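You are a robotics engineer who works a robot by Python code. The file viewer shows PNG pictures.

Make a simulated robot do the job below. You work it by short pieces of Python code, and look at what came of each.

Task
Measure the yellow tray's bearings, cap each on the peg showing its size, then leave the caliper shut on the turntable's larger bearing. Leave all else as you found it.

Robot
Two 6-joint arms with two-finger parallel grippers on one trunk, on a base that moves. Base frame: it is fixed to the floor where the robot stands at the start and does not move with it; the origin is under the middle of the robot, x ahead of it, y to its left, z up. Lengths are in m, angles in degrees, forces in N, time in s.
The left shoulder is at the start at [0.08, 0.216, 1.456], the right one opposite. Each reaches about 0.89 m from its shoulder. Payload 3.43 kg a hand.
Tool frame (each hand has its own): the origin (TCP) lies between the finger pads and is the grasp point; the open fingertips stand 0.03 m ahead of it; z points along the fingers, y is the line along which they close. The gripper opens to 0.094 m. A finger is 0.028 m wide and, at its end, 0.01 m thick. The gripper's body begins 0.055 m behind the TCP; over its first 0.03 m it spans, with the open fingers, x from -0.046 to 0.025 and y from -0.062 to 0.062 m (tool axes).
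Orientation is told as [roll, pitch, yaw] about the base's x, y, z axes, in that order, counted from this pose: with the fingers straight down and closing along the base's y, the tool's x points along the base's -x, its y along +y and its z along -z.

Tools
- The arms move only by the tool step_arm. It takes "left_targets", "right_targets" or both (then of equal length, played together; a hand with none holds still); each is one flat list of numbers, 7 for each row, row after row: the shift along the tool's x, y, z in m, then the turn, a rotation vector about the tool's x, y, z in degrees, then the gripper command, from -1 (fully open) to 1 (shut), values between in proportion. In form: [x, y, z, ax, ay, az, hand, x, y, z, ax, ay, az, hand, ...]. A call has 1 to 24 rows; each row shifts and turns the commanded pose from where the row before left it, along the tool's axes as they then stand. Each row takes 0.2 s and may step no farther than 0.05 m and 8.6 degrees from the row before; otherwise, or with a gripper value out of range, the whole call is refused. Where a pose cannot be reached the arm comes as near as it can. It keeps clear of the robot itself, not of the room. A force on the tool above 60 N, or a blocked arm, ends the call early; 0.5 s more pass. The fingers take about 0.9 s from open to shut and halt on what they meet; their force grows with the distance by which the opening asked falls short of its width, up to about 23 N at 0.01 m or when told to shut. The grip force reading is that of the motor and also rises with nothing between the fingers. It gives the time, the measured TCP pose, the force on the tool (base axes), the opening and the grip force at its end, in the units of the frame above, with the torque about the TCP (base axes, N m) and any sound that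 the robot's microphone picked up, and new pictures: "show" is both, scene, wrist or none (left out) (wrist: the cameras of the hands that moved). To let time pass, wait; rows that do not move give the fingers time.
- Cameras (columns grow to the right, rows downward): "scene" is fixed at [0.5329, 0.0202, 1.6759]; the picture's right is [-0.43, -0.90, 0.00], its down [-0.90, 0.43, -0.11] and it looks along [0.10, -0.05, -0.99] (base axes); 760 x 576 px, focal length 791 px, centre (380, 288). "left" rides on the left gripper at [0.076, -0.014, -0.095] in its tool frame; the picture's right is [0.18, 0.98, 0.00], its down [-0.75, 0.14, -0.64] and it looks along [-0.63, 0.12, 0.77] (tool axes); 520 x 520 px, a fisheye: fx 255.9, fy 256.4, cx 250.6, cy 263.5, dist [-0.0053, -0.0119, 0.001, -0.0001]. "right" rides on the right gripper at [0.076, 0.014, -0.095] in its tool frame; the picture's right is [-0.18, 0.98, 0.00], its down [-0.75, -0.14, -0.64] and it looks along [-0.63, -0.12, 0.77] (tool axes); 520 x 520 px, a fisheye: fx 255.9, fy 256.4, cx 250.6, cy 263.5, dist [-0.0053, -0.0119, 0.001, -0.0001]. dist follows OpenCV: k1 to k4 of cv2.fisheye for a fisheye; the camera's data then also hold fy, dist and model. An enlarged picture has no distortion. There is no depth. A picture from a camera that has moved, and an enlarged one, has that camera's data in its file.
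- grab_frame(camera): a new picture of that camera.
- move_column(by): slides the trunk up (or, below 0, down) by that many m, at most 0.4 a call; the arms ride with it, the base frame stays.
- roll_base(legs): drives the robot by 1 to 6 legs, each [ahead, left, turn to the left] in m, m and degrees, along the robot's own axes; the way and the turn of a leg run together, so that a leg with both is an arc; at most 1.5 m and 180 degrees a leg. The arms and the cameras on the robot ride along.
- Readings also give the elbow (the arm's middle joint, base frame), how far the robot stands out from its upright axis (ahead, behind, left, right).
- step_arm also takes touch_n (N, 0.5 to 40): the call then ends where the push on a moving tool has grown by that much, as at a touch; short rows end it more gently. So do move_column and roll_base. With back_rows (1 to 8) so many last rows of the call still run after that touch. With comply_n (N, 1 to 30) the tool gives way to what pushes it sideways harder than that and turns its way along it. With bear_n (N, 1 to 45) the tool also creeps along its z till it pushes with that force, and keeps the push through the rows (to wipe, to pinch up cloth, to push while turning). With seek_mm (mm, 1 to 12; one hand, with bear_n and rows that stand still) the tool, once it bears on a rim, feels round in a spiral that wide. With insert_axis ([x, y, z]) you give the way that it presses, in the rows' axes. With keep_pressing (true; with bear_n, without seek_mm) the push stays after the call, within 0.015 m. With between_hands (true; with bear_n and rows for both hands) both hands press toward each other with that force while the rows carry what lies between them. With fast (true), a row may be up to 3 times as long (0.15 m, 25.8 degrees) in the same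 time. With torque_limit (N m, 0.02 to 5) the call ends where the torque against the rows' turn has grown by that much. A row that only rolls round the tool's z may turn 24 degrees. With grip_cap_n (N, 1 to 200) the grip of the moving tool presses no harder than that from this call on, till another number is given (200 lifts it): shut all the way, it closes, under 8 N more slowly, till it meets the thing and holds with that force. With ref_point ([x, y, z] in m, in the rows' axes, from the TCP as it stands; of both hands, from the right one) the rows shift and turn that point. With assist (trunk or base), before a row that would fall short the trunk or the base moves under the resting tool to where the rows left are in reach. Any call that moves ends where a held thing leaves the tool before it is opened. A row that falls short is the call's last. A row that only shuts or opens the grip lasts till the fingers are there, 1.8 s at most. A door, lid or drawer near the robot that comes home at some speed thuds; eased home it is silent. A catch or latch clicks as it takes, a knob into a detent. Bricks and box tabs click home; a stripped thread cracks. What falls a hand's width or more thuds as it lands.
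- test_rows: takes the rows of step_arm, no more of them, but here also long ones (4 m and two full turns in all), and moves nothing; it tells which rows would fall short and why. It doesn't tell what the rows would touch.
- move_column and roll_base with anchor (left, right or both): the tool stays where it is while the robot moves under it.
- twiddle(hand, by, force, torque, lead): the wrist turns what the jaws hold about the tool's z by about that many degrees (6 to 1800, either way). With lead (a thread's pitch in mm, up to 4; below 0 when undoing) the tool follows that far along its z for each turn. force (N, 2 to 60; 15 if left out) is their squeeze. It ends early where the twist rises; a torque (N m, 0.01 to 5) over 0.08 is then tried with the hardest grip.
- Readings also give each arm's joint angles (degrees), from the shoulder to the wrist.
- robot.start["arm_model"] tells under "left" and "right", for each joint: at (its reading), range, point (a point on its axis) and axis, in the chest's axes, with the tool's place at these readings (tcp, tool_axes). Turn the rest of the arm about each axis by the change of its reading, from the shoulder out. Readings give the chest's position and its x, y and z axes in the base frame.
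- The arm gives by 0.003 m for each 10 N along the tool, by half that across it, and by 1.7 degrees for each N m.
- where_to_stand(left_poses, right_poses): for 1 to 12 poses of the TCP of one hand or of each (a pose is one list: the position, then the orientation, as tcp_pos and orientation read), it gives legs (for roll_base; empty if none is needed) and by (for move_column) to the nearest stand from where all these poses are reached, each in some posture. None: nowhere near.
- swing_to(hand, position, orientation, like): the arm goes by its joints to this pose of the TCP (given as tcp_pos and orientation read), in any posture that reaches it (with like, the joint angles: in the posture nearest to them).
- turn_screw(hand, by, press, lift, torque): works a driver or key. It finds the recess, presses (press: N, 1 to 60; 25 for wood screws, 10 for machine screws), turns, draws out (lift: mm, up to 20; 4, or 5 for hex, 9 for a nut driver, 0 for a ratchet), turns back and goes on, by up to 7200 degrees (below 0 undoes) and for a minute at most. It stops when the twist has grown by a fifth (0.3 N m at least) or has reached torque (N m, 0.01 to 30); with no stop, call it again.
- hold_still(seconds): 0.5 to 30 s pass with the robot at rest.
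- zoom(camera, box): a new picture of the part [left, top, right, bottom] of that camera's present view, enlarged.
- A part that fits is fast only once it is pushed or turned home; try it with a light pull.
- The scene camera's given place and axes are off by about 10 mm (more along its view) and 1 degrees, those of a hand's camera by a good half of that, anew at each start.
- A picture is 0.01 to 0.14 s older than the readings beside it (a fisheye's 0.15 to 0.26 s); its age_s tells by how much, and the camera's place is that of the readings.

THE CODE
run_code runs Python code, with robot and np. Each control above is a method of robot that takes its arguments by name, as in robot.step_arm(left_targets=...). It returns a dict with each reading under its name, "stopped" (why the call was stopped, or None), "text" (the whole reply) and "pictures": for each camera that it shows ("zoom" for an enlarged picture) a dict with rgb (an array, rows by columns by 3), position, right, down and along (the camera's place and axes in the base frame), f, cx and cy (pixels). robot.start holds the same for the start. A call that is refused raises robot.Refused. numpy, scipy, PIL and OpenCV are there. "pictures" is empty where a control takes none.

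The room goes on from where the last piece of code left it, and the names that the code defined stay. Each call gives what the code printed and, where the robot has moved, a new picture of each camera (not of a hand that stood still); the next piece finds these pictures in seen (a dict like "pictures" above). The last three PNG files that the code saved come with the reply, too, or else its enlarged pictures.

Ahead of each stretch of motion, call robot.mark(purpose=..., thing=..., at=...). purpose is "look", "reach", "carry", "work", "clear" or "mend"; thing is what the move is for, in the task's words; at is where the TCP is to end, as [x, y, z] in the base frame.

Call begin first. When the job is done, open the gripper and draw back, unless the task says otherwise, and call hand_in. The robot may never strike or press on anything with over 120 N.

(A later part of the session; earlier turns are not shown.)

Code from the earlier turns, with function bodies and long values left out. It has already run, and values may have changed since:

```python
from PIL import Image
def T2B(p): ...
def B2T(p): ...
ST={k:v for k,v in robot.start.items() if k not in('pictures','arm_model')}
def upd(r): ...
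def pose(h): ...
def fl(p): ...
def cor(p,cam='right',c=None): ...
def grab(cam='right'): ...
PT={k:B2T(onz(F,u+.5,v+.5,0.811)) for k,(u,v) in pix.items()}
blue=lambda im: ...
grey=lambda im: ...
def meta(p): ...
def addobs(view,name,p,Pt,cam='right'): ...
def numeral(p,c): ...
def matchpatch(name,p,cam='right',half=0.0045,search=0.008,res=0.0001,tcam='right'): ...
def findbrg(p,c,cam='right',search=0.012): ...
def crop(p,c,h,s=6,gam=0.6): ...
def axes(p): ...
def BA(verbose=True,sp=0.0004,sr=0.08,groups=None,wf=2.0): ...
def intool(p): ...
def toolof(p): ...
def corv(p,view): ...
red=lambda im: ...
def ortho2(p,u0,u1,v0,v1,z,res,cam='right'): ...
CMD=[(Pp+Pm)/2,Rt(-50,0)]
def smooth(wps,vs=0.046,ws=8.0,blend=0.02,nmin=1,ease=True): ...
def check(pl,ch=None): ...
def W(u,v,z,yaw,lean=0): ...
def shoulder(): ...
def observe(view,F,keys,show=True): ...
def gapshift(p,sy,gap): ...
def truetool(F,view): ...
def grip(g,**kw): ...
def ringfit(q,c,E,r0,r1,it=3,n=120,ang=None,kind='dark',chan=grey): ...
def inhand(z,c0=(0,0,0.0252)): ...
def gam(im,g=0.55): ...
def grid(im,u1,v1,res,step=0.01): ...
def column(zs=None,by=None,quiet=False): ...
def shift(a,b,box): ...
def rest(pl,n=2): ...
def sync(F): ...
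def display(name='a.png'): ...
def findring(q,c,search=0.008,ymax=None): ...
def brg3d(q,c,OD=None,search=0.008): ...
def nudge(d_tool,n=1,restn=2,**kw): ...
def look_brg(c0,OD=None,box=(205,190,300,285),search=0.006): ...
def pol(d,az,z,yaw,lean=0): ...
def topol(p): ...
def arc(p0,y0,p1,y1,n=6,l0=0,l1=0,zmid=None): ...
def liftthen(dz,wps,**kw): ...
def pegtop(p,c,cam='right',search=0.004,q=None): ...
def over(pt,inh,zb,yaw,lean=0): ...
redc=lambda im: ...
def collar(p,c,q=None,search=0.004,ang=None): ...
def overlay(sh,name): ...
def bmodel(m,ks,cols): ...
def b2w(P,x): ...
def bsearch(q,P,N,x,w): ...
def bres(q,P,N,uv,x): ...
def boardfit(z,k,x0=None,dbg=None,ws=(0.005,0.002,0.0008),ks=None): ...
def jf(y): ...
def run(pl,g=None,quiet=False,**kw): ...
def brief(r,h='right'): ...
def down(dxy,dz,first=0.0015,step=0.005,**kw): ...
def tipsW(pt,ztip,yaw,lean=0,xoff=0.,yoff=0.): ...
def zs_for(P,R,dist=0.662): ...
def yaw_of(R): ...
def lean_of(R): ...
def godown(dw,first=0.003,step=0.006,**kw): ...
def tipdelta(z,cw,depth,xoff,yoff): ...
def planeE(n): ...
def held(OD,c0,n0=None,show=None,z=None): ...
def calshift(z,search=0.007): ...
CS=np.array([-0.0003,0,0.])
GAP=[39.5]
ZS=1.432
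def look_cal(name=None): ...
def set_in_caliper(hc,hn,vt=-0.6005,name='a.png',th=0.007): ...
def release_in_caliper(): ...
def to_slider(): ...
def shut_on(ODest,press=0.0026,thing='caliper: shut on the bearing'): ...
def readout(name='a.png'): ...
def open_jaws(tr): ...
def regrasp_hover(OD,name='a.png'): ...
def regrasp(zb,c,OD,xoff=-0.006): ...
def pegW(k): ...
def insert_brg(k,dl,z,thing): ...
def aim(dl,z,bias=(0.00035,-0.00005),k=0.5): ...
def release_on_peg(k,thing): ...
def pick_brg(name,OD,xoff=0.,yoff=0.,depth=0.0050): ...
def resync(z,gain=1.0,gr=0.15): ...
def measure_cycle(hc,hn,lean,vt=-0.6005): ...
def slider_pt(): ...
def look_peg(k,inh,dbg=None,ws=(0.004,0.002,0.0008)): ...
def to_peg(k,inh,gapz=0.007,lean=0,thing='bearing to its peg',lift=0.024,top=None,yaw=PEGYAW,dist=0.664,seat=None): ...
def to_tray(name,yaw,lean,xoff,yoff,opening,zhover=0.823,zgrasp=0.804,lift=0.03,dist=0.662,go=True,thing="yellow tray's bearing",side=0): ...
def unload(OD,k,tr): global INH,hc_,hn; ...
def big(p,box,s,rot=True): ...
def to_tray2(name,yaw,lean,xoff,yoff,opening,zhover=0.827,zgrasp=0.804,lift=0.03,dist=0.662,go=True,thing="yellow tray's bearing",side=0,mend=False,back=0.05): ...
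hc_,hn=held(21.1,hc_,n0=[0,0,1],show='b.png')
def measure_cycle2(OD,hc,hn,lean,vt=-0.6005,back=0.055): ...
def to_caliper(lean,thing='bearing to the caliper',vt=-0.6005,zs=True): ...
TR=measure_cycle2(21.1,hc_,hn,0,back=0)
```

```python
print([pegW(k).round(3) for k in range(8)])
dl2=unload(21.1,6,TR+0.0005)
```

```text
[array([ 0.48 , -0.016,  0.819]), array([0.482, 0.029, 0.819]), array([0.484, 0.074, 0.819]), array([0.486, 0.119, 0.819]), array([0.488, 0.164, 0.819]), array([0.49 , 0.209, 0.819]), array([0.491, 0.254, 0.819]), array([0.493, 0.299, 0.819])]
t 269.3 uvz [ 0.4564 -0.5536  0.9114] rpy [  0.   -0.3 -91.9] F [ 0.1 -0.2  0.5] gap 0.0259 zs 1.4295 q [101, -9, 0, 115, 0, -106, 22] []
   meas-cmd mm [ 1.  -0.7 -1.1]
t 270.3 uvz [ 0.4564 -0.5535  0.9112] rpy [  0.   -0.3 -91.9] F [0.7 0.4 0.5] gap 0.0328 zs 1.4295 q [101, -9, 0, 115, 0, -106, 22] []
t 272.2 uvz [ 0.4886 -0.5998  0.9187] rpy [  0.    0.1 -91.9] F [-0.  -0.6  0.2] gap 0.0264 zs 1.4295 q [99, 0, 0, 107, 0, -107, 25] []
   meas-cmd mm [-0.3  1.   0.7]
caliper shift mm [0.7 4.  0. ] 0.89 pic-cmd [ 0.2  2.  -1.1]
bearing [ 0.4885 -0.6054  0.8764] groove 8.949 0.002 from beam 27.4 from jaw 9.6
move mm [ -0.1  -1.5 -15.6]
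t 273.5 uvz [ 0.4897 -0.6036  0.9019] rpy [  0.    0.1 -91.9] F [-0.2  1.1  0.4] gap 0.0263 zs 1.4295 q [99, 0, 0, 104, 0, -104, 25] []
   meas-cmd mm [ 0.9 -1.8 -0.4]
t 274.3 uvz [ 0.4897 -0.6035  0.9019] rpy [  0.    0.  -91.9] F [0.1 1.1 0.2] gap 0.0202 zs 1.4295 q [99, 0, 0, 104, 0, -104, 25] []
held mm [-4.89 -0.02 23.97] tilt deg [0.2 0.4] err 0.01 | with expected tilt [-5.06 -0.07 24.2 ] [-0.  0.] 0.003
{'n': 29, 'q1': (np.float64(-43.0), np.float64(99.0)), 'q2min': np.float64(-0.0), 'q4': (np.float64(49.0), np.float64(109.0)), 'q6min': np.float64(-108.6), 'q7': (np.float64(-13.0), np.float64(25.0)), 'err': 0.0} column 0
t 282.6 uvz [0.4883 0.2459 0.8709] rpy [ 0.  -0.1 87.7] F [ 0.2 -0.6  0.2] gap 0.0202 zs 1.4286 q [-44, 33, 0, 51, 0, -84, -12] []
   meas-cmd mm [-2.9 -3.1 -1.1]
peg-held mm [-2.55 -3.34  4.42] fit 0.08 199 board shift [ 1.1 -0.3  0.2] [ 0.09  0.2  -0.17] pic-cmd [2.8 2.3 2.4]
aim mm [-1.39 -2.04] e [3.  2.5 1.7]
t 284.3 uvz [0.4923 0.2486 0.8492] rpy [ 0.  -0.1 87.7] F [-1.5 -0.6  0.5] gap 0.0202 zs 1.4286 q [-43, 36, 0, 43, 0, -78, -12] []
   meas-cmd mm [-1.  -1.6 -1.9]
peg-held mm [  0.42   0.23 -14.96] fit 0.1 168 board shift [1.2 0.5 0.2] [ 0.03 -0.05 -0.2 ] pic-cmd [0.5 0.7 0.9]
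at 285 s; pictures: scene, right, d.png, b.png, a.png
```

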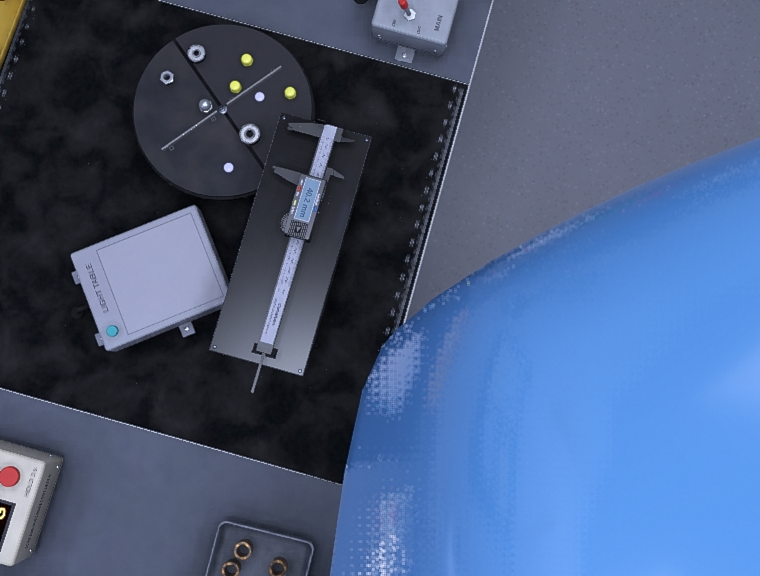

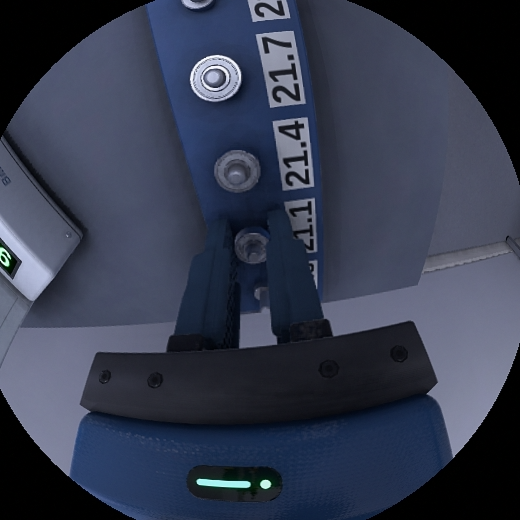

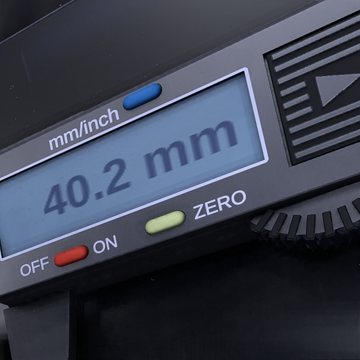

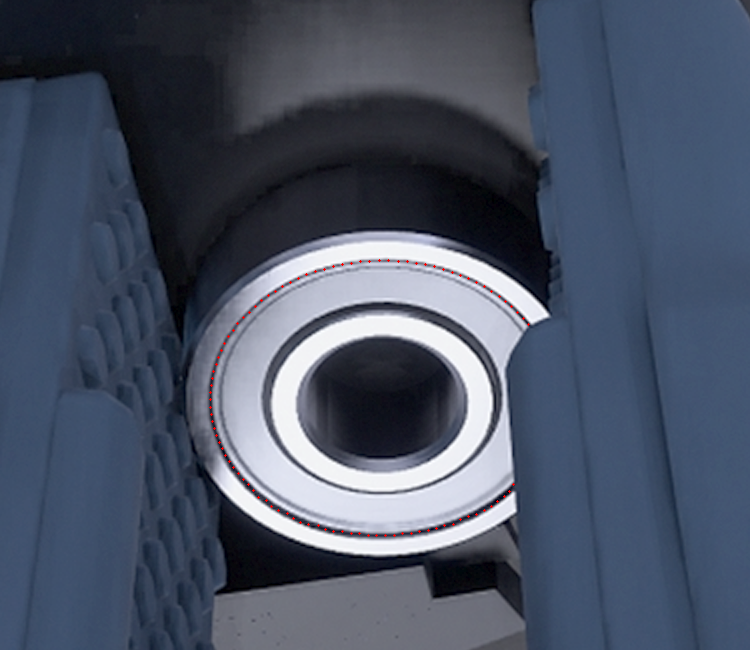

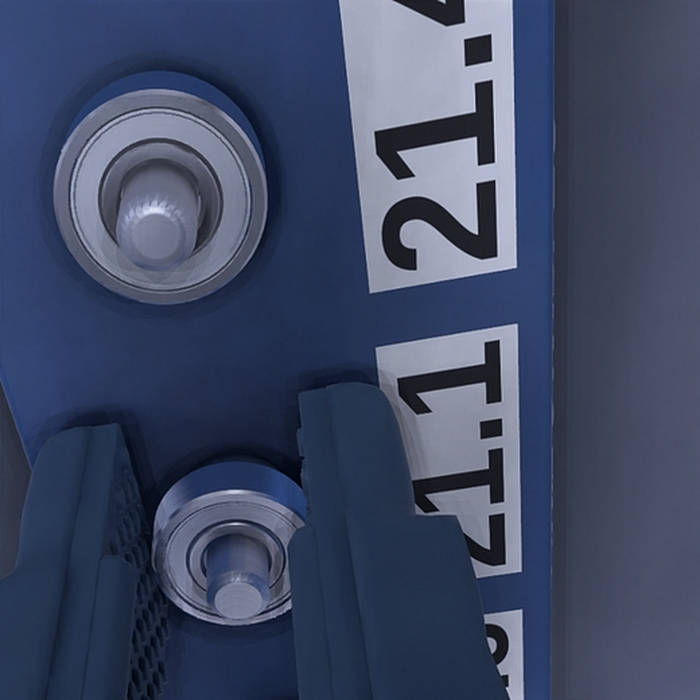

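```python
GAP[0]=40.2; print(CS)
release_on_peg(6,'21.1 mm bearing on its peg')
pl=to_tray2('b1',-35,5,0.002,0,0.030,zhover=0.827,dist=0.665,go=False)
for P,R in pl: print(B2T(P).round(3),round(yaw_of(R)),round(lean_of(R),1))
```

```text
[0.0004 0.0029 0.    ]
t 285.8 uvz [0.4934 0.2477 0.8498] rpy [ 0.  -0.1 87.7] F [0.1 0.3 0.5] gap 0.0274 zs 1.4286 q [-43, 36, 0, 43, 0, -78, -13] []
zs 1.217 by -0.211 {'n': 26, 'q1': (np.float64(-43.0), np.float64(69.0)), 'q2min': np.float64(4.0), 'q4': (np.float64(46.0), np.float64(104.0)), 'q6min': np.float64(-109.6), 'q7': (np.float64(-13.0), np.float64(-1.0)), 'err': 0.0}
wrist max u left of -0.35: 0.776 end [ 0.824 -0.633  1.287]
[0.493 0.249 0.863] 88 -0.0
[0.493 0.249 0.881] 88 -0.0
[0.501 0.224 0.886] 85 -0.0
[0.513 0.181 0.895] 80 -0.0
[0.525 0.139 0.903] 74 -0.0
[0.537 0.097 0.912] 69 -0.0
[0.549 0.054 0.921] 64 -0.0
[0.576 0.022 0.927] 58 0.2
[ 0.615 -0.     0.93 ] 51 0.6
[ 0.65  -0.028  0.932] 44 0.9
[ 0.682 -0.059  0.935] 37 1.3
[ 0.711 -0.093  0.938] 31 1.6
[ 0.734 -0.132  0.941] 24 2.0
[ 0.756 -0.171  0.943] 18 2.3
[ 0.769 -0.214  0.946] 11 2.6
[ 0.782 -0.257  0.949] 5 2.9
[ 0.786 -0.301  0.951] -1 3.3
[ 0.789 -0.346  0.954] -7 3.6
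[ 0.797 -0.388  0.964] -12 3.8
[ 0.812 -0.425  0.984] -16 4.0
[ 0.825 -0.464  1.003] -20 4.2
[ 0.832 -0.504  1.022] -23 4.4
[ 0.839 -0.544  1.04 ] -27 4.6
[ 0.839 -0.586  1.058] -30 4.8
[ 0.838 -0.627  1.075] -34 4.9
[ 0.838 -0.644  1.082] -35 5.0
at 286 s; pictures: scene, right
```

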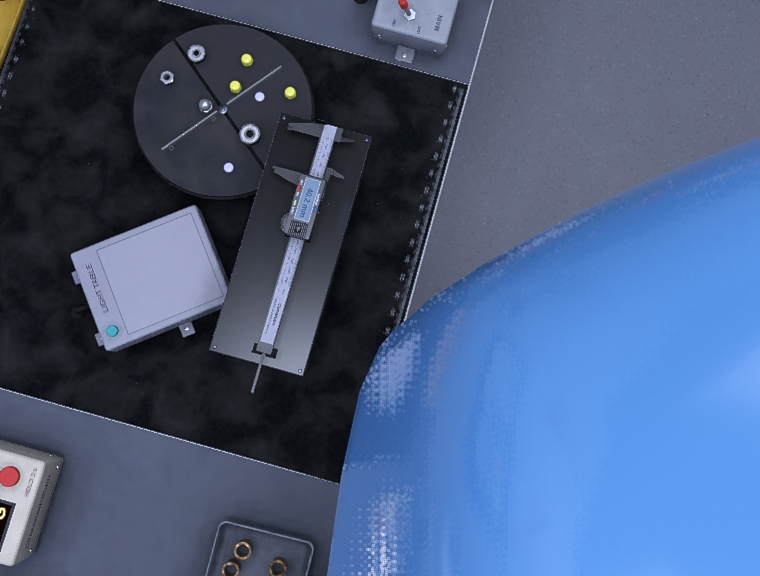

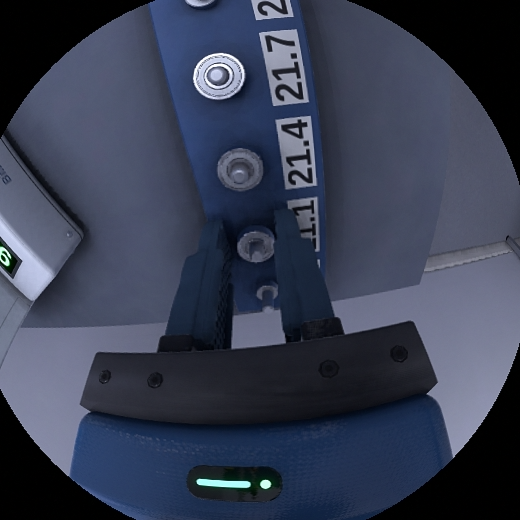

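```python
to_tray2('b1',-35,5,0.002,0,0.030,zhover=0.827,dist=0.665)
zz=robot.zoom(camera='right',box=[205,180,300,275])['pictures']['zoom']
c,r2,e2=brg3d(cor(zz),T2B(PT['b1']),22.3,0.006); print(B2T(c),'expected',PT['b1'],round(r2*1000,3),round(e2*1000,3))
print((B2T(tipdelta(zz,c,0.004,0.002,0))*1000).round(1))
Image.fromarray(zz['rgb']).save('a.png')
```

```text
zs 1.217 by -0.211 {'n': 26, 'q1': (np.float64(-43.0), np.float64(69.0)), 'q2min': np.float64(4.0), 'q4': (np.float64(46.0), np.float64(104.0)), 'q6min': np.float64(-109.6), 'q7': (np.float64(-13.0), np.float64(-1.0)), 'err': 0.0}
wrist max u left of -0.35: 0.776 end [ 0.824 -0.633  1.287]
t 291.8 uvz [ 0.8381 -0.6427  1.0801] rpy [ -0.2  -5.  -34.9] F [-0.9 -0.8  0.6] gap 0.0303 zs 1.4286 q [69, 45, 0, 68, 0, -107, -2] []
   meas-cmd mm [-0.2  1.  -2.2]
t 295.0 uvz [ 0.8385 -0.6433  0.8685] rpy [ -0.2  -5.1 -34.9] F [-0.2  0.7  0.4] gap 0.0303 zs 1.2184 q [69, 45, 0, 68, 0, -107, -2] []
   meas-cmd mm [ 0.1  0.4 -3.6]
t 296.2 uvz [ 0.8772 -0.6706  0.8547] rpy [ -0.2  -5.  -34.9] F [ 0.1 -0.1 -0.2] gap 0.0303 zs 1.2183 q [69, 55, 0, 44, 0, -95, -2] []
   meas-cmd mm [-1.1  3.2 -2.4]
[ 0.8795 -0.6715  0.809 ] expected [ 0.8788 -0.6741  0.809 ] 9.634 0.015
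[  0.3  -1.3 -18.6]
at 296 s; pictures: scene, right, left, a.png
```

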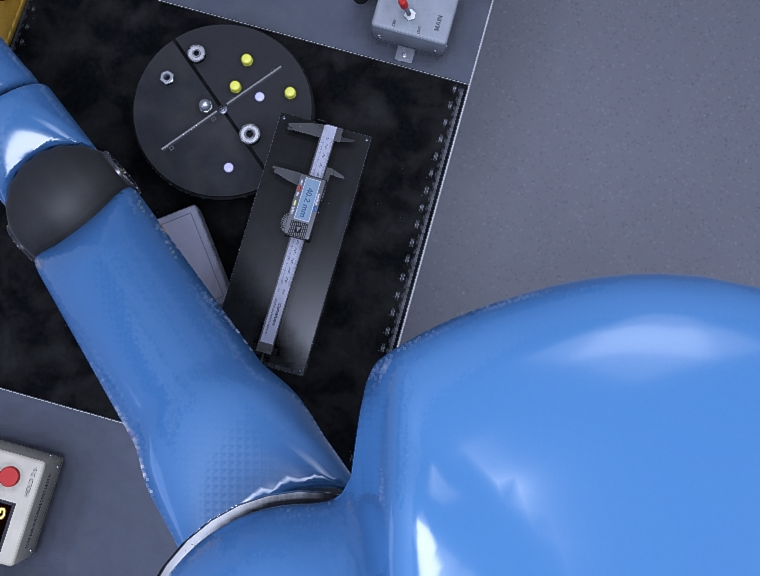

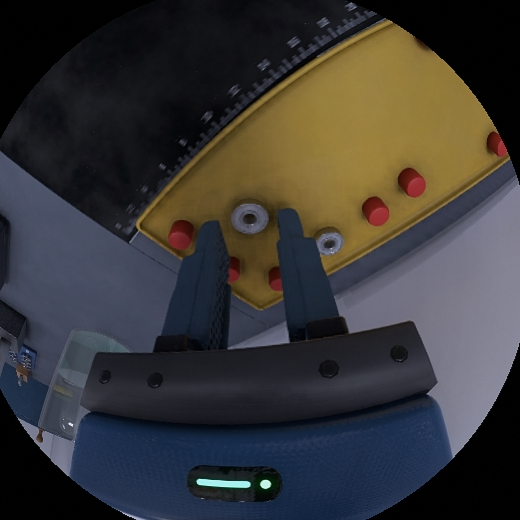

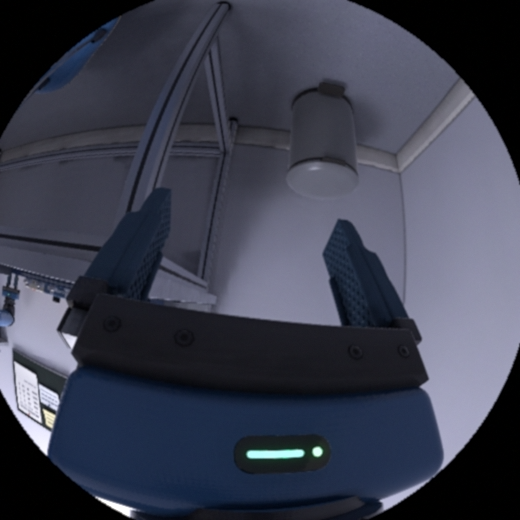

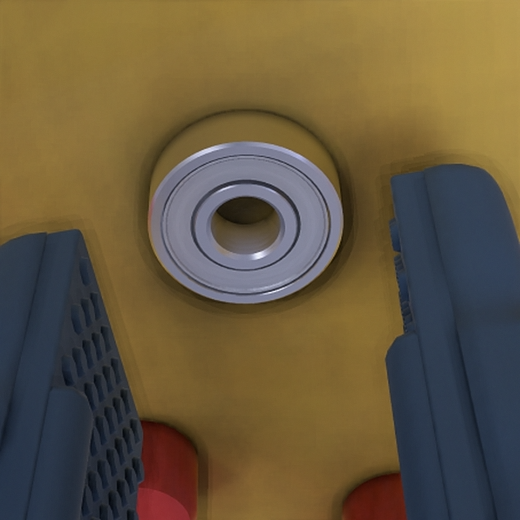

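```python
hc_,hn=pick_brg('b1',22.3,0.002,0,0.004)
```

```text
b1 [ 0.8795 -0.6715  0.809 ] expected [ 0.8788 -0.6741  0.809 ] 9.634 0.015
move mm [  0.3  -1.3 -18.6]
t 297.5 uvz [ 0.8771 -0.6726  0.8344] rpy [ -0.2  -5.1 -34.9] F [-0.3  0.  -0.2] gap 0.0303 zs 1.2183 q [69, 56, 0, 41, 0, -91, -2] []
   meas-cmd mm [-1.4  1.  -2.9]
t 298.2 uvz [ 0.8772 -0.6726  0.8342] rpy [ -0.2  -5.1 -34.9] F [-0.2 -0.6 -0.4] gap 0.0214 zs 1.2183 q [69, 56, 0, 40, 0, -91, -2] []
held mm [ 1.82 -0.08 25.79] tilt deg [ 5.  -0.1] err 0.017 | with expected tilt [ 1.92 -0.05 25.65] [5. 0.] 0.019
at 299 s; pictures: scene, right, b.png
```

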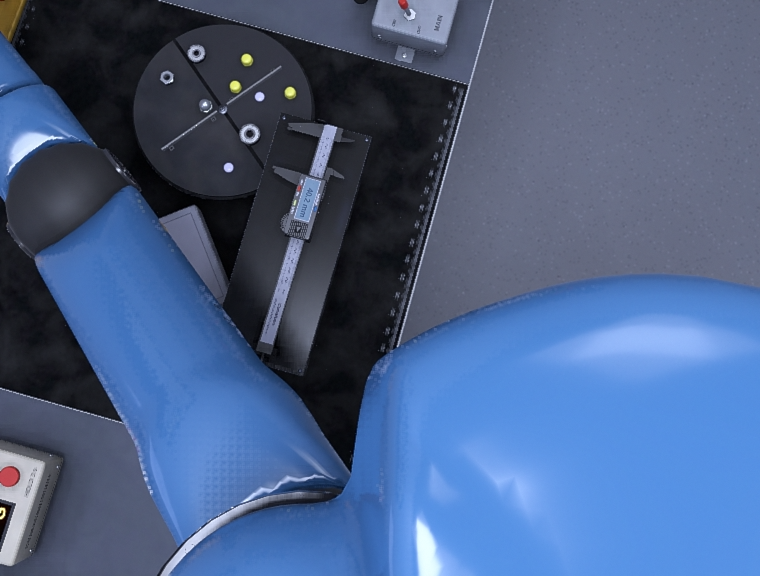

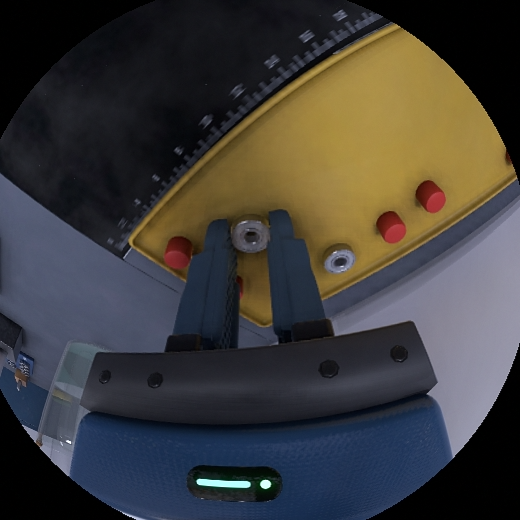

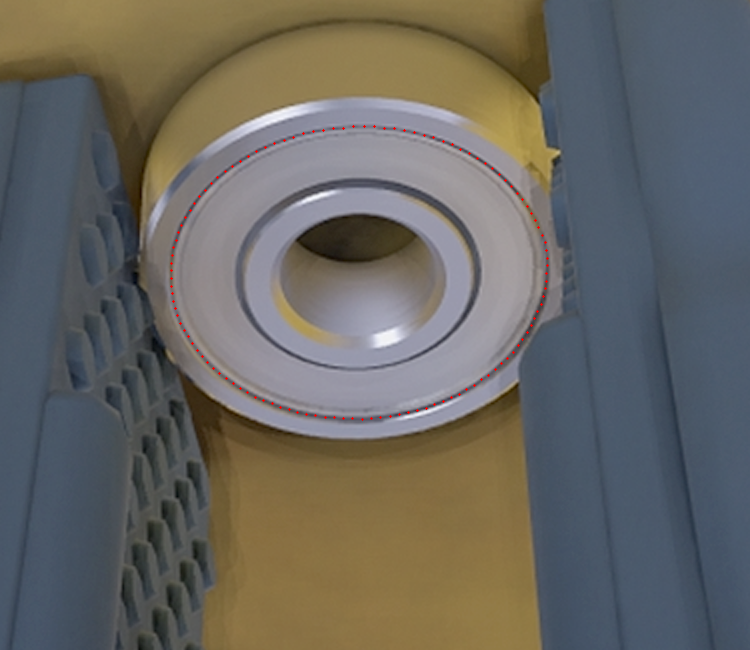

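```python
resync(grab(),0.6)
TR=measure_cycle2(22.3,hc_,hn,5,vt=-0.6000,back=0)
```

```text
t 301.9 uvz [ 0.8769 -0.6738  1.0519] rpy [ -0.2  -5.1 -34.9] F [0.3 0.5 0.2] gap 0.0214 zs 1.4332 q [69, 55, 0, 41, 0, -91, -2] []
   meas-cmd mm [-0.6 -0.5  1.4]
{'n': 12, 'q1': (np.float64(70.0), np.float64(97.0)), 'q2min': np.float64(-4.0), 'q4': (np.float64(50.0), np.float64(111.0)), 'q6min': np.float64(-104.0), 'q7': (np.float64(-0.0), np.float64(29.0)), 'err': 0.0}
t 304.8 uvz [ 0.4892 -0.5956  0.9226] rpy [ -0.2  -5.1 -92. ] F [ 0.3 -0.3 -0.3] gap 0.0214 zs 1.4332 q [97, -3, 0, 110, -2, -102, 26] []
   meas-cmd mm [-0.8 -1.   2.7]
held mm [ 1.9  -0.03 25.61] tilt deg [5.1 0. ] err 0.019 | with expected tilt [ 1.91 -0.04 25.58] [ 5.  -0.1] 0.01
caliper shift mm [-0.8  0.8  0. ] 0.89 pic-cmd [-0.9 -1.3  2.1]
move mm [ -0.3  -0.7 -20.2]
t 306.7 uvz [ 0.4895 -0.5947  0.9041] rpy [ -0.2  -5.1 -92. ] F [-0.   0.4  0.1] gap 0.0214 zs 1.4329 q [97, -4, 0, 107, -2, -99, 26] ["stopped in row 6 (right hand): the force on the tool changed by as much as was asked; the commanded pose now lies on the row's line, as far along as the tool got"]
   meas-cmd mm [0.1 0.9 0. ]
bearing bottom z 0.8714
caliper shift mm [-0.9  0.8  0. ] 0.9 pic-cmd [-1.1 -0.6 -1.3]
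t 307.5 uvz [ 0.4895 -0.5944  0.9039] rpy [ -0.2  -5.1 -92. ] F [ 0.3 -0.1 -0.3] gap 0.0252 zs 1.4329 q [97, -4, 0, 107, -2, -99, 26] []
t 309.4 uvz [ 0.4561 -0.5544  0.9272] rpy [  0.1   0.  -92.1] F [ 0.6 -0.2 -0.1] gap 0.0382 zs 1.4329 q [102, -9, 0, 117, 0, -108, 23] []
   meas-cmd mm [1.  0.1 1.2]
t 310.4 uvz [ 0.4556 -0.5547  0.913 ] rpy [  0.1   0.  -92.1] F [ 0.5 -0.6  0. ] gap 0.0382 zs 1.4329 q [102, -9, 0, 115, 0, -105, 22] []
   meas-cmd mm [ 0.5 -0.2  0.5]
t 311.1 uvz [ 0.4555 -0.5546  0.9127] rpy [  0.1   0.  -92.1] F [0.3 0.1 0.2] gap 0.0261 zs 1.4329 q [102, -9, 0, 114, 0, -105, 22] []
t 313.0 uvz [ 0.454  -0.5735  0.913 ] rpy [  0.3  -0.2 -91.8] F [0.9 5.9 4.4] gap 0.0261 zs 1.433 q [103, -6, 0, 112, 0, -105, 21] []
   meas-cmd mm [-0.3  2.2  0.5]
at 313 s; pictures: scene, right, left, b.png, a.png
```

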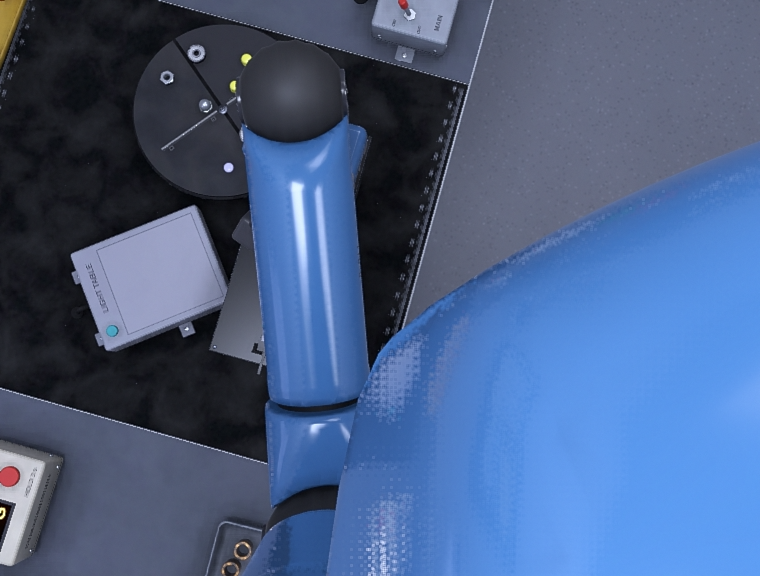

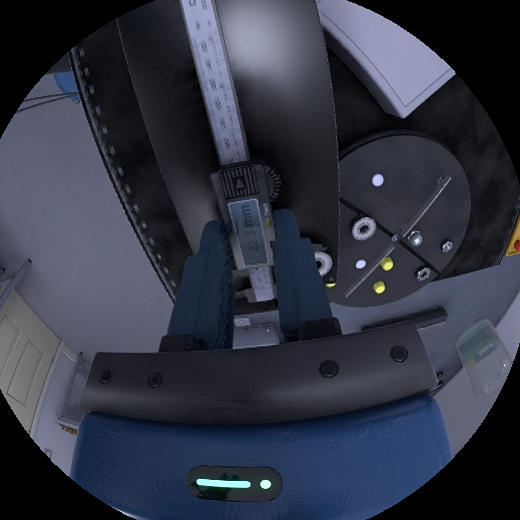

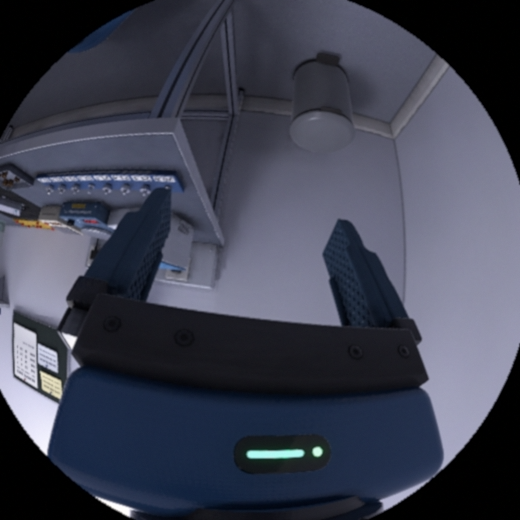

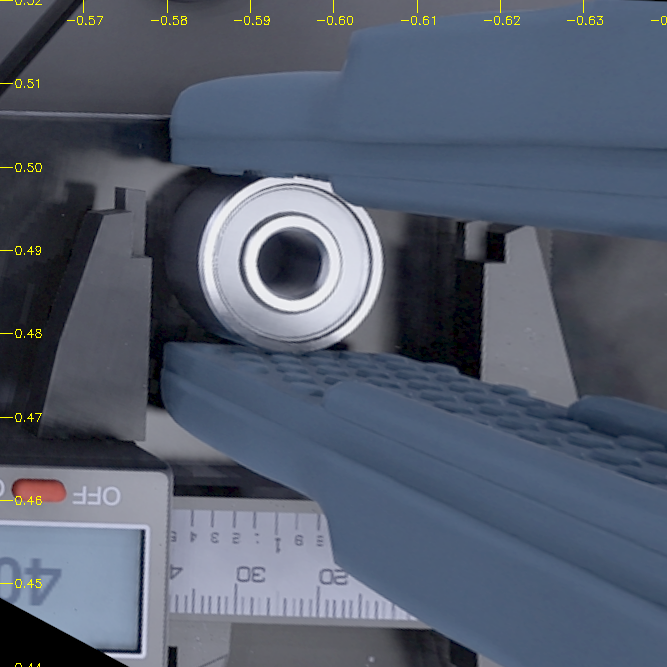

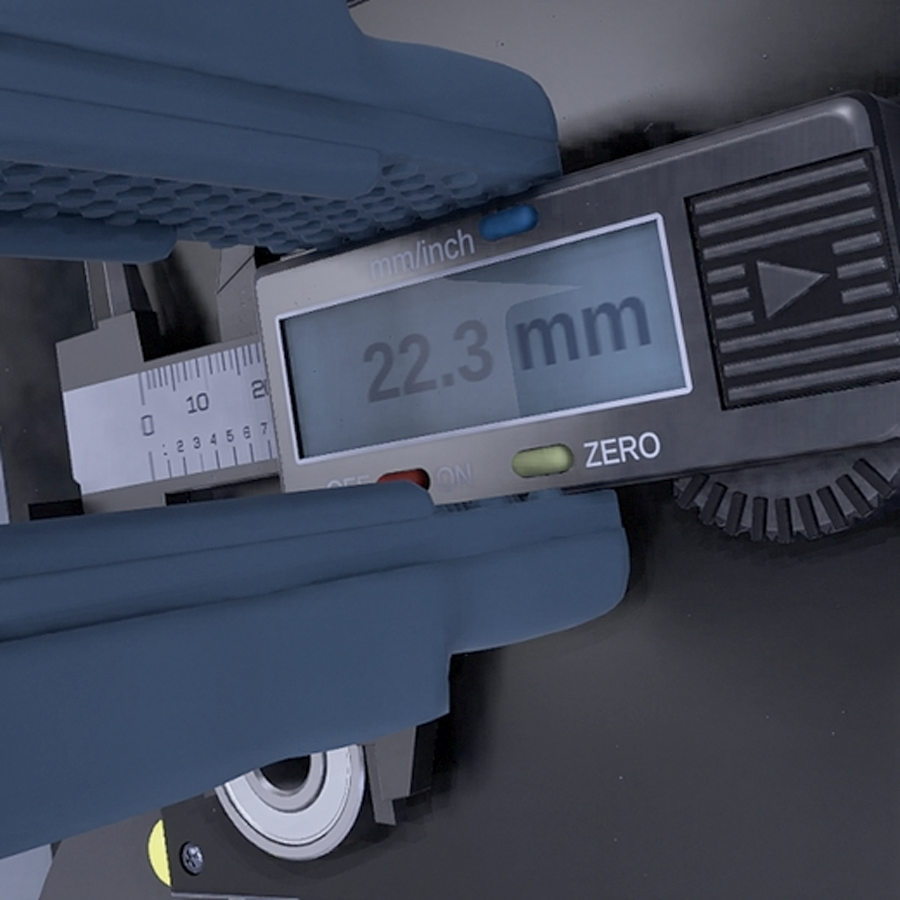

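```python
dl2=unload(22.3,3,TR+0.0025)
```

```text
t 314.1 uvz [ 0.4538 -0.5532  0.9127] rpy [  0.2  -0.2 -92.3] F [ 0.2 -1.6  2.7] gap 0.0261 zs 1.433 q [102, -9, 0, 115, 0, -105, 22] []
   meas-cmd mm [-1.4 -1.2  0.2]
t 314.9 uvz [ 0.4549 -0.5535  0.911 ] rpy [  0.2  -0.2 -92.3] F [ 0.9 -0.8  0.4] gap 0.0329 zs 1.4329 q [102, -10, 0, 114, 0, -105, 22] []
t 317.0 uvz [ 0.4877 -0.602   0.9171] rpy [  0.1   0.2 -92.2] F [ 0.6 -0.1 -0.2] gap 0.0273 zs 1.4329 q [99, 0, 0, 106, 0, -106, 25] []
   meas-cmd mm [-0.1 -0.9 -0.9]
caliper shift mm [-1.1  1.5  0. ] 0.89 pic-cmd [-0.1 -0.4 -2.3]
bearing [ 0.4892 -0.6069  0.8776] groove 9.628 0.018 from beam 29.9 from jaw 10.6
move mm [  1.8  -0.4 -13.3]
t 318.2 uvz [ 0.4877 -0.6015  0.9039] rpy [  0.1   0.2 -92.2] F [ 0.2  0.6 -0.5] gap 0.0273 zs 1.4329 q [99, 0, 0, 104, 0, -104, 25] []
   meas-cmd mm [-1.9  0.1 -0.3]
t 319.0 uvz [ 0.4869 -0.6016  0.9046] rpy [  0.1   0.2 -91.6] F [-0.1 -0.6  0.5] gap 0.0213 zs 1.4329 q [99, 0, 0, 104, 0, -104, 24] []
held mm [-5.5  -0.02 25.8 ] tilt deg [-0.1 -0.1] err 0.018 | with expected tilt [-5.26  0.02 25.41] [-0. -0.] 0.018
{'n': 27, 'q1': (np.float64(-39.0), np.float64(99.0)), 'q2min': np.float64(-0.0), 'q4': (np.float64(87.0), np.float64(108.0)), 'q6min': np.float64(-108.2), 'q7': (np.float64(-17.0), np.float64(25.0)), 'err': 0.0} column 0
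t 326.4 uvz [0.4862 0.1123 0.8716] rpy [ 0.   0.  87.8] F [-0.5  0.4 -0.2] gap 0.0213 zs 1.4329 q [-39, 9, 0, 87, 0, -96, -17] []
   meas-cmd mm [ 0.6 -1.1 -2.2]
peg-held mm [-0.51  0.16  5.41] fit 0.08 208 board shift [0.5 0.6 0.1] [ 0.1   0.08 -0.14] pic-cmd [-0.  -0.8  1.4]
aim mm [-0.6  -0.13] e [ 0.5 -0.7  1.8]
t 328.0 uvz [0.4857 0.1133 0.8515] rpy [-0.3 -0.2 87.6] F [4.9 0.7 2. ] gap 0.0213 zs 1.4335 q [-39, 9, 0, 83, 0, -92, -16] []
   meas-cmd mm [-0.1 -0.7 -0.4]
peg-held mm [  0.51  -0.18 -15.28] fit 0.09 169 board shift [ 0.6 -0.3 -0.6] [ 0.05  0.   -0.12] pic-cmd [ 0.4 -0.2  1. ]
at 329 s; pictures: scene, right, d.png, b.png, a.png
```

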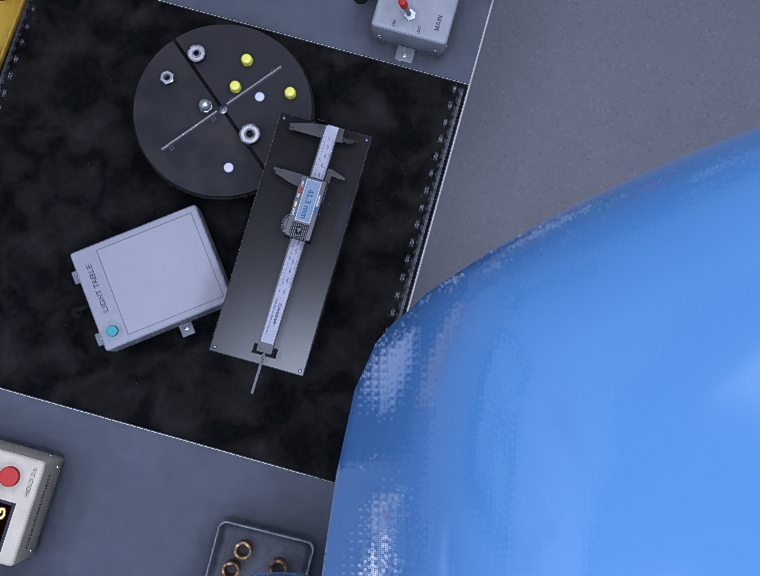

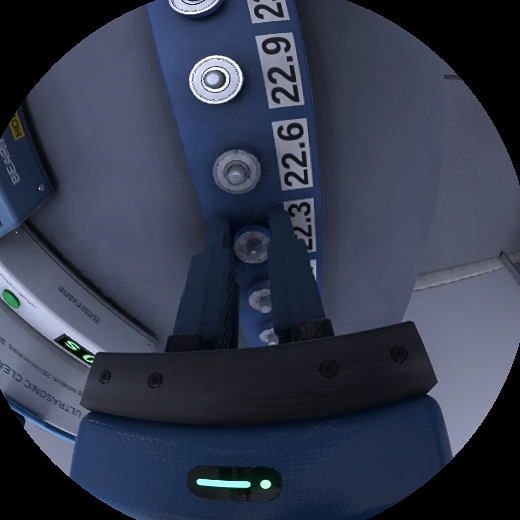

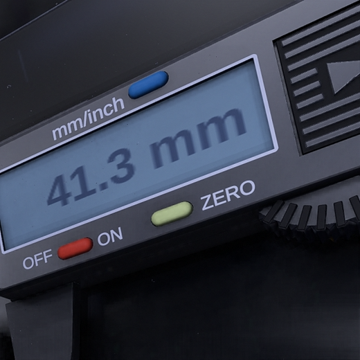

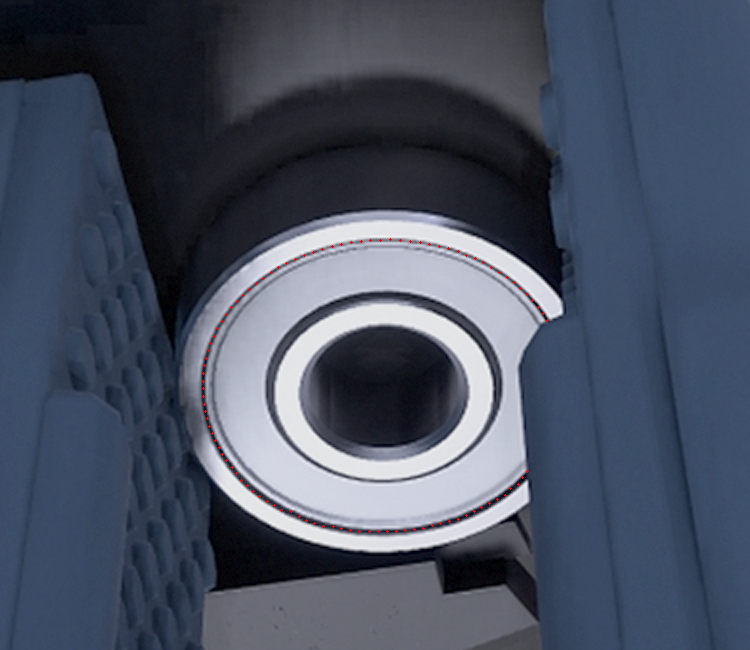

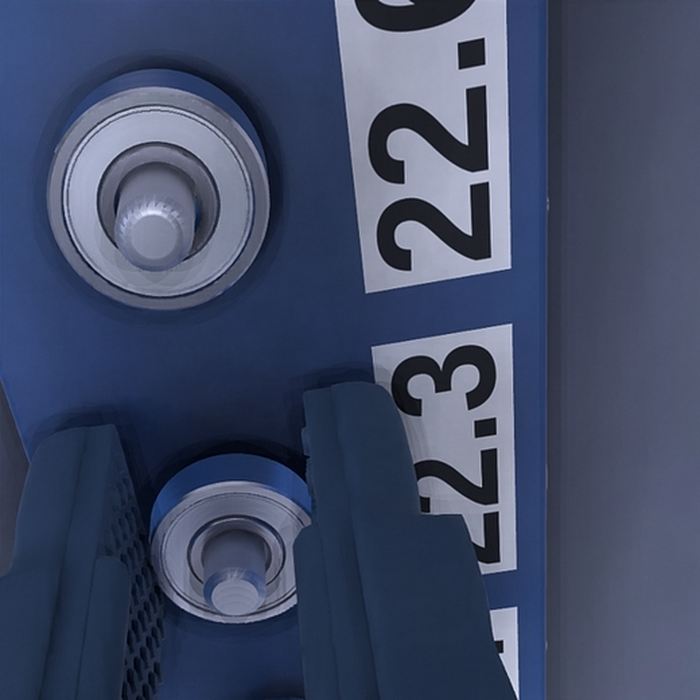

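```python
GAP[0]=41.3
release_on_peg(3,'22.3 mm bearing on its peg')
PT['b4']=PT['b4']+np.array([0.0003,0.001,0])
to_tray2('b4',-18,12.5,0.006,0,0.028,zhover=0.828,dist=0.665)
zz=robot.zoom(camera='right',box=[205,170,300,265])['pictures']['zoom']
c,r2,e2=brg3d(cor(zz),T2B(PT['b4']),20.8,0.006); print(B2T(c),'expected',PT['b4'],round(r2*1000,3),round(e2*1000,3))
print((B2T(tipdelta(zz,c,0.0036,0.006,0))*1000).round(1))
Image.fromarray(zz['rgb']).save('a.png')
```

```text
t 329.7 uvz [0.4851 0.1133 0.8512] rpy [-0.3 -0.1 87.6] F [-0.5  0.3 -0.3] gap 0.0282 zs 1.434 q [-39, 9, 0, 83, 0, -92, -16] []
zs 1.195 by -0.239 {'n': 24, 'q1': (np.float64(-39.0), np.float64(66.0)), 'q2min': np.float64(3.0), 'q4': (np.float64(67.0), np.float64(104.0)), 'q6min': np.float64(-106.5), 'q7': (np.float64(-17.0), np.float64(-6.0)), 'err': 0.0}
wrist max u left of -0.35: 0.758 end [ 0.847 -0.609  1.312]
t 335.0 uvz [ 0.8884 -0.6211  1.1104] rpy [ -0.2 -12.5 -17.6] F [-0.4  0.7  0.4] gap 0.0282 zs 1.434 q [66, 47, 0, 68, 3, -102, -15] []
   meas-cmd mm [-1.   1.4 -1. ]
t 338.4 uvz [ 0.889  -0.6212  0.8708] rpy [ -0.2 -12.5 -17.6] F [-0.3 -0.7 -0.4] gap 0.0282 zs 1.1982 q [66, 47, 0, 68, 3, -102, -15] []
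   meas-cmd mm [-0.4  1.4 -4.8]
t 339.8 uvz [ 0.9302 -0.6468  0.8531] rpy [ -0.2 -12.4 -17.6] F [-0.2  0.7 -0.3] gap 0.0282 zs 1.1981 q [66, 57, 0, 43, 3, -88, -16] []
   meas-cmd mm [-1.3  2.8 -5.5]
[ 0.9316 -0.6494  0.8087] expected [ 0.9321 -0.6497  0.809 ] 8.861 0.002
[  1.1  -0.9 -16.2]
at 340 s; pictures: scene, right, left, a.png
```

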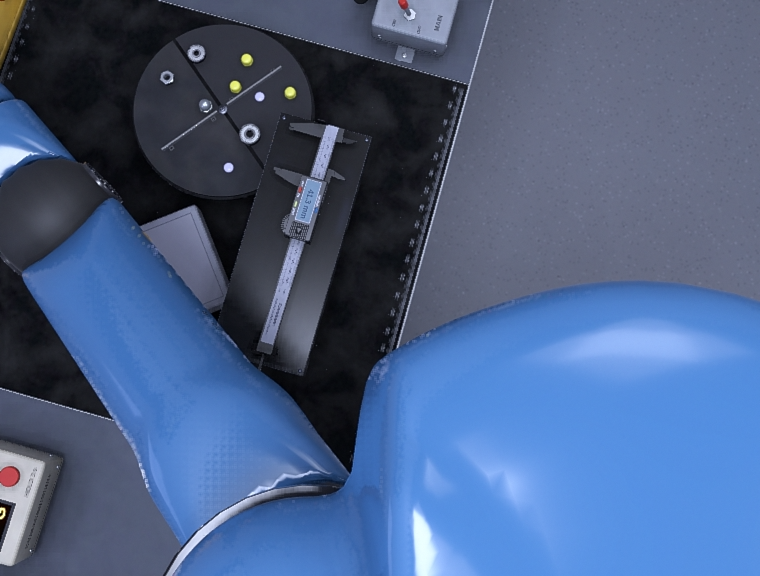

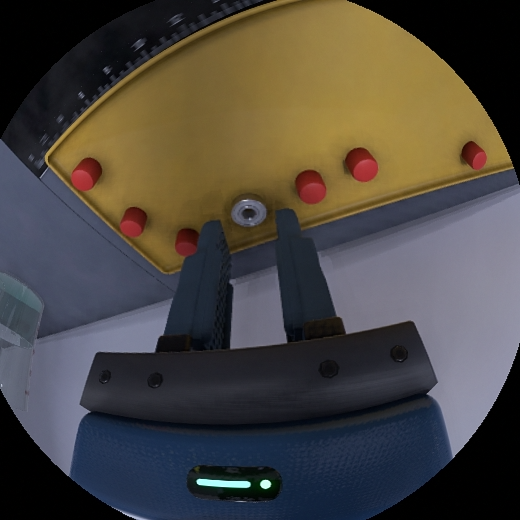

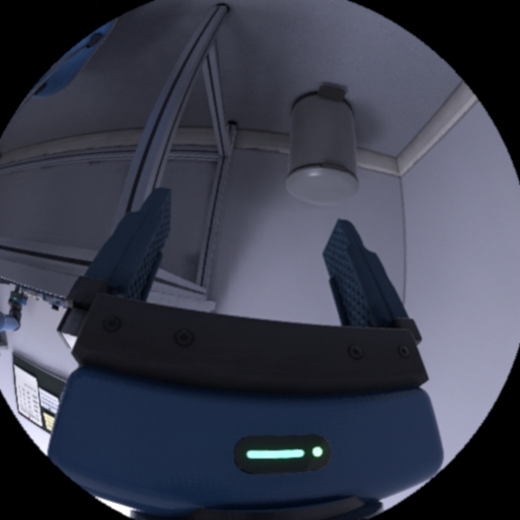

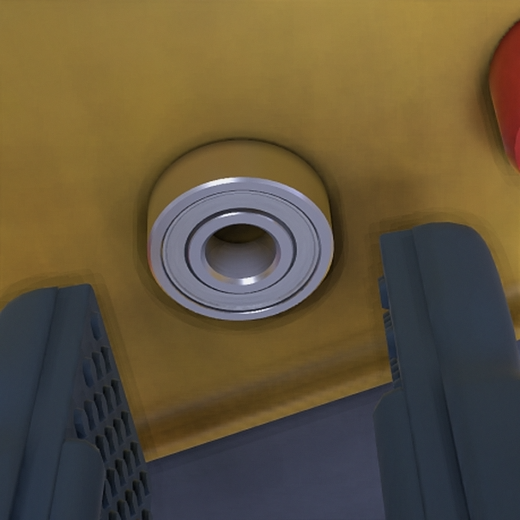

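```python
def pick_brg(name,OD,xoff=0.,yoff=0.,depth=0.0050,box=[205,180,300,275]):
    zz=robot.zoom(camera='right',box=box)['pictures']['zoom']
    c,r2,e2=brg3d(cor(zz),T2B(PT[name]),OD,0.006); print(name,B2T(c),'expected',PT[name],round(r2*1000,3),round(e2*1000,3))
    if e2>0.00005 or abs(c[2]-0.809)>0.003: raise Exception('bad fit')
    resync(zz,0.7); dw=tipdelta(zz,c,depth,xoff,yoff); print('move mm',(B2T(dw)*1000).round(1))
    r=godown(dw,touch_n=4)
    if r['stopped']: raise Exception('touched before the grasp')
    r=grip(1); upd(robot.hold_still(seconds=0.5))
    return held(OD,[xoff,0,0.03-depth],show='b.png',z=robot.zoom(camera='right',box=[205,185,300,280])['pictures']['zoom'])
hc_,hn=pick_brg('b4',20.8,0.006,0,0.0034,box=[205,170,300,265])
```

```text
b4 [ 0.9316 -0.6494  0.8087] expected [ 0.9321 -0.6497  0.809 ] 8.861 0.002
move mm [  1.1  -0.9 -16. ]
t 341.1 uvz [ 0.9334 -0.6489  0.8366] rpy [ -0.2 -12.5 -17.6] F [0.  0.3 0.2] gap 0.0282 zs 1.1981 q [65, 58, 0, 40, 3, -85, -16] []
   meas-cmd mm [ 1.8  0.1 -1.8]
t 341.8 uvz [ 0.9321 -0.6491  0.8359] rpy [ -0.2 -12.5 -17.6] F [ 0.8 -0.1 -0.1] gap 0.0198 zs 1.1981 q [66, 58, 0, 40, 3, -85, -16] []
held mm [ 5.62 -0.15 26.37] tilt deg [12.6  0.3] err 0.01 | with expected tilt [ 5.72 -0.11 26.21] [12.7  0. ] 0.022
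at 342 s; pictures: scene, right, b.png
```

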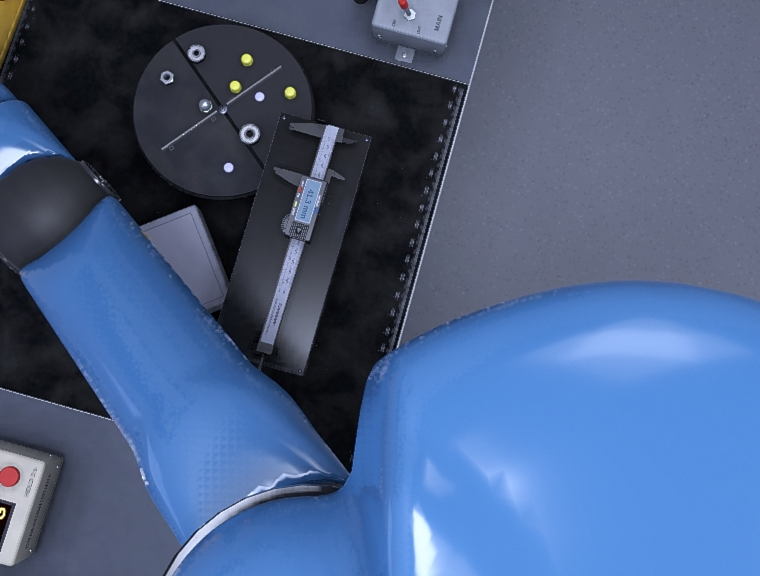

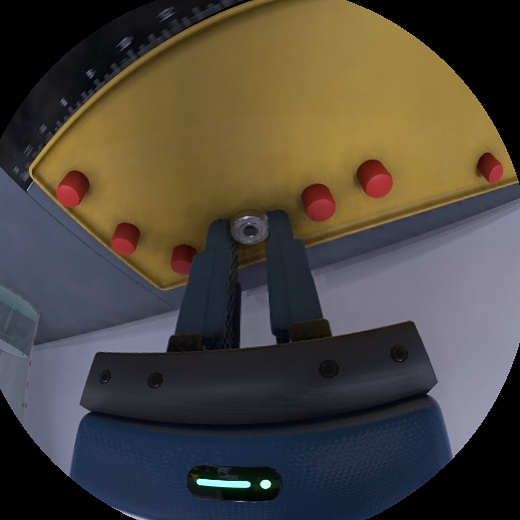

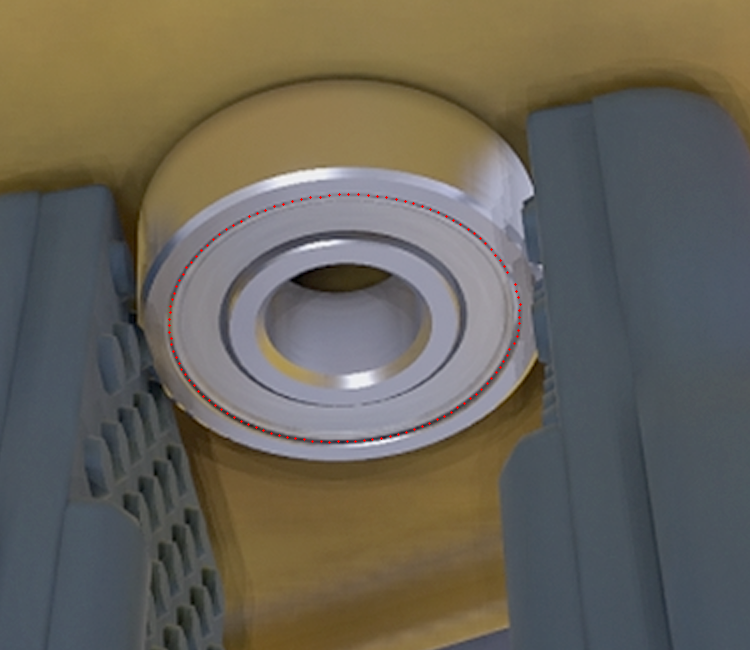

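```python
resync(grab(),0.6)
TR=measure_cycle2(20.8,hc_,hn,12.6,vt=-0.6003,back=0)
```

```text
t 345.8 uvz [ 0.9317 -0.6481  1.0728] rpy [ -0.2 -12.5 -17.6] F [-0.5 -0.4 -0.4] gap 0.0198 zs 1.4313 q [65, 58, 0, 40, 3, -85, -16] []
   meas-cmd mm [0.1 0.9 2.9]
{'n': 14, 'q1': (np.float64(67.0), np.float64(95.0)), 'q2min': np.float64(-8.0), 'q4': (np.float64(48.0), np.float64(115.0)), 'q6min': np.float64(-97.4), 'q7': (np.float64(-13.0), np.float64(31.0)), 'err': 0.0}
t 349.1 uvz [ 0.4875 -0.593   0.9225] rpy [  0.  -12.7 -91.9] F [1.1 0.1 0.6] gap 0.0198 zs 1.4314 q [95, -8, 0, 114, -6, -95, 28] []
   meas-cmd mm [-1.2 -0.4  3.2]
held mm [ 5.67 -0.1  26.22] tilt deg [12.8  0.3] err 0.017 | with expected tilt [ 5.74 -0.09 26.07] [12.6  0.3] 0.011
caliper shift mm [-1.2  2.2  0. ] 0.9 pic-cmd [-1.1 -0.1  1.5]
move mm [  0.9   1.2 -17.9]
t 350.6 uvz [ 0.4885 -0.5917  0.9053] rpy [  0.  -12.7 -91.9] F [ 0.3  0.5 -0.7] gap 0.0198 zs 1.4314 q [95, -8, 0, 112, -6, -92, 28] []
   meas-cmd mm [-0.8 -0.2  3.2]
bearing bottom z 0.8715
caliper shift mm [-2.9 -0.2  0. ] 0.86 pic-cmd [-1.4 -1.5  4.2]
t 351.3 uvz [ 0.4886 -0.5915  0.905 ] rpy [  0.  -12.7 -91.9] F [-1.1 -0.1  0.1] gap 0.0239 zs 1.4314 q [95, -8, 0, 112, -6, -92, 28] []
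t 353.0 uvz [ 0.4534 -0.5525  0.928 ] rpy [  0.    0.1 -92. ] F [-0.3 -0.6  0. ] gap 0.0378 zs 1.4314 q [102, -9, 0, 118, 0, -109, 22] []
   meas-cmd mm [-1.3  0.7  2. ]
t 354.1 uvz [ 0.4551 -0.5536  0.9143] rpy [  0.    0.1 -92. ] F [0.4 0.9 0.1] gap 0.0378 zs 1.4314 q [102, -9, 0, 115, 0, -106, 22] []
   meas-cmd mm [ 0.5 -0.4  1.8]
t 354.8 uvz [ 0.4551 -0.5536  0.9141] rpy [  0.    0.1 -92. ] F [ 0.3 -0.2  0. ] gap 0.026 zs 1.4314 q [102, -9, 0, 115, 0, -106, 22] []
t 356.7 uvz [ 0.4545 -0.576   0.915 ] rpy [  0.    0.2 -91.9] F [-0.2  2.4  0.9] gap 0.026 zs 1.4313 q [103, -6, 0, 112, 0, -106, 21] []
   meas-cmd mm [0.7 1.1 2.5]
at 357 s; pictures: scene, right, left, b.png, a.png
```

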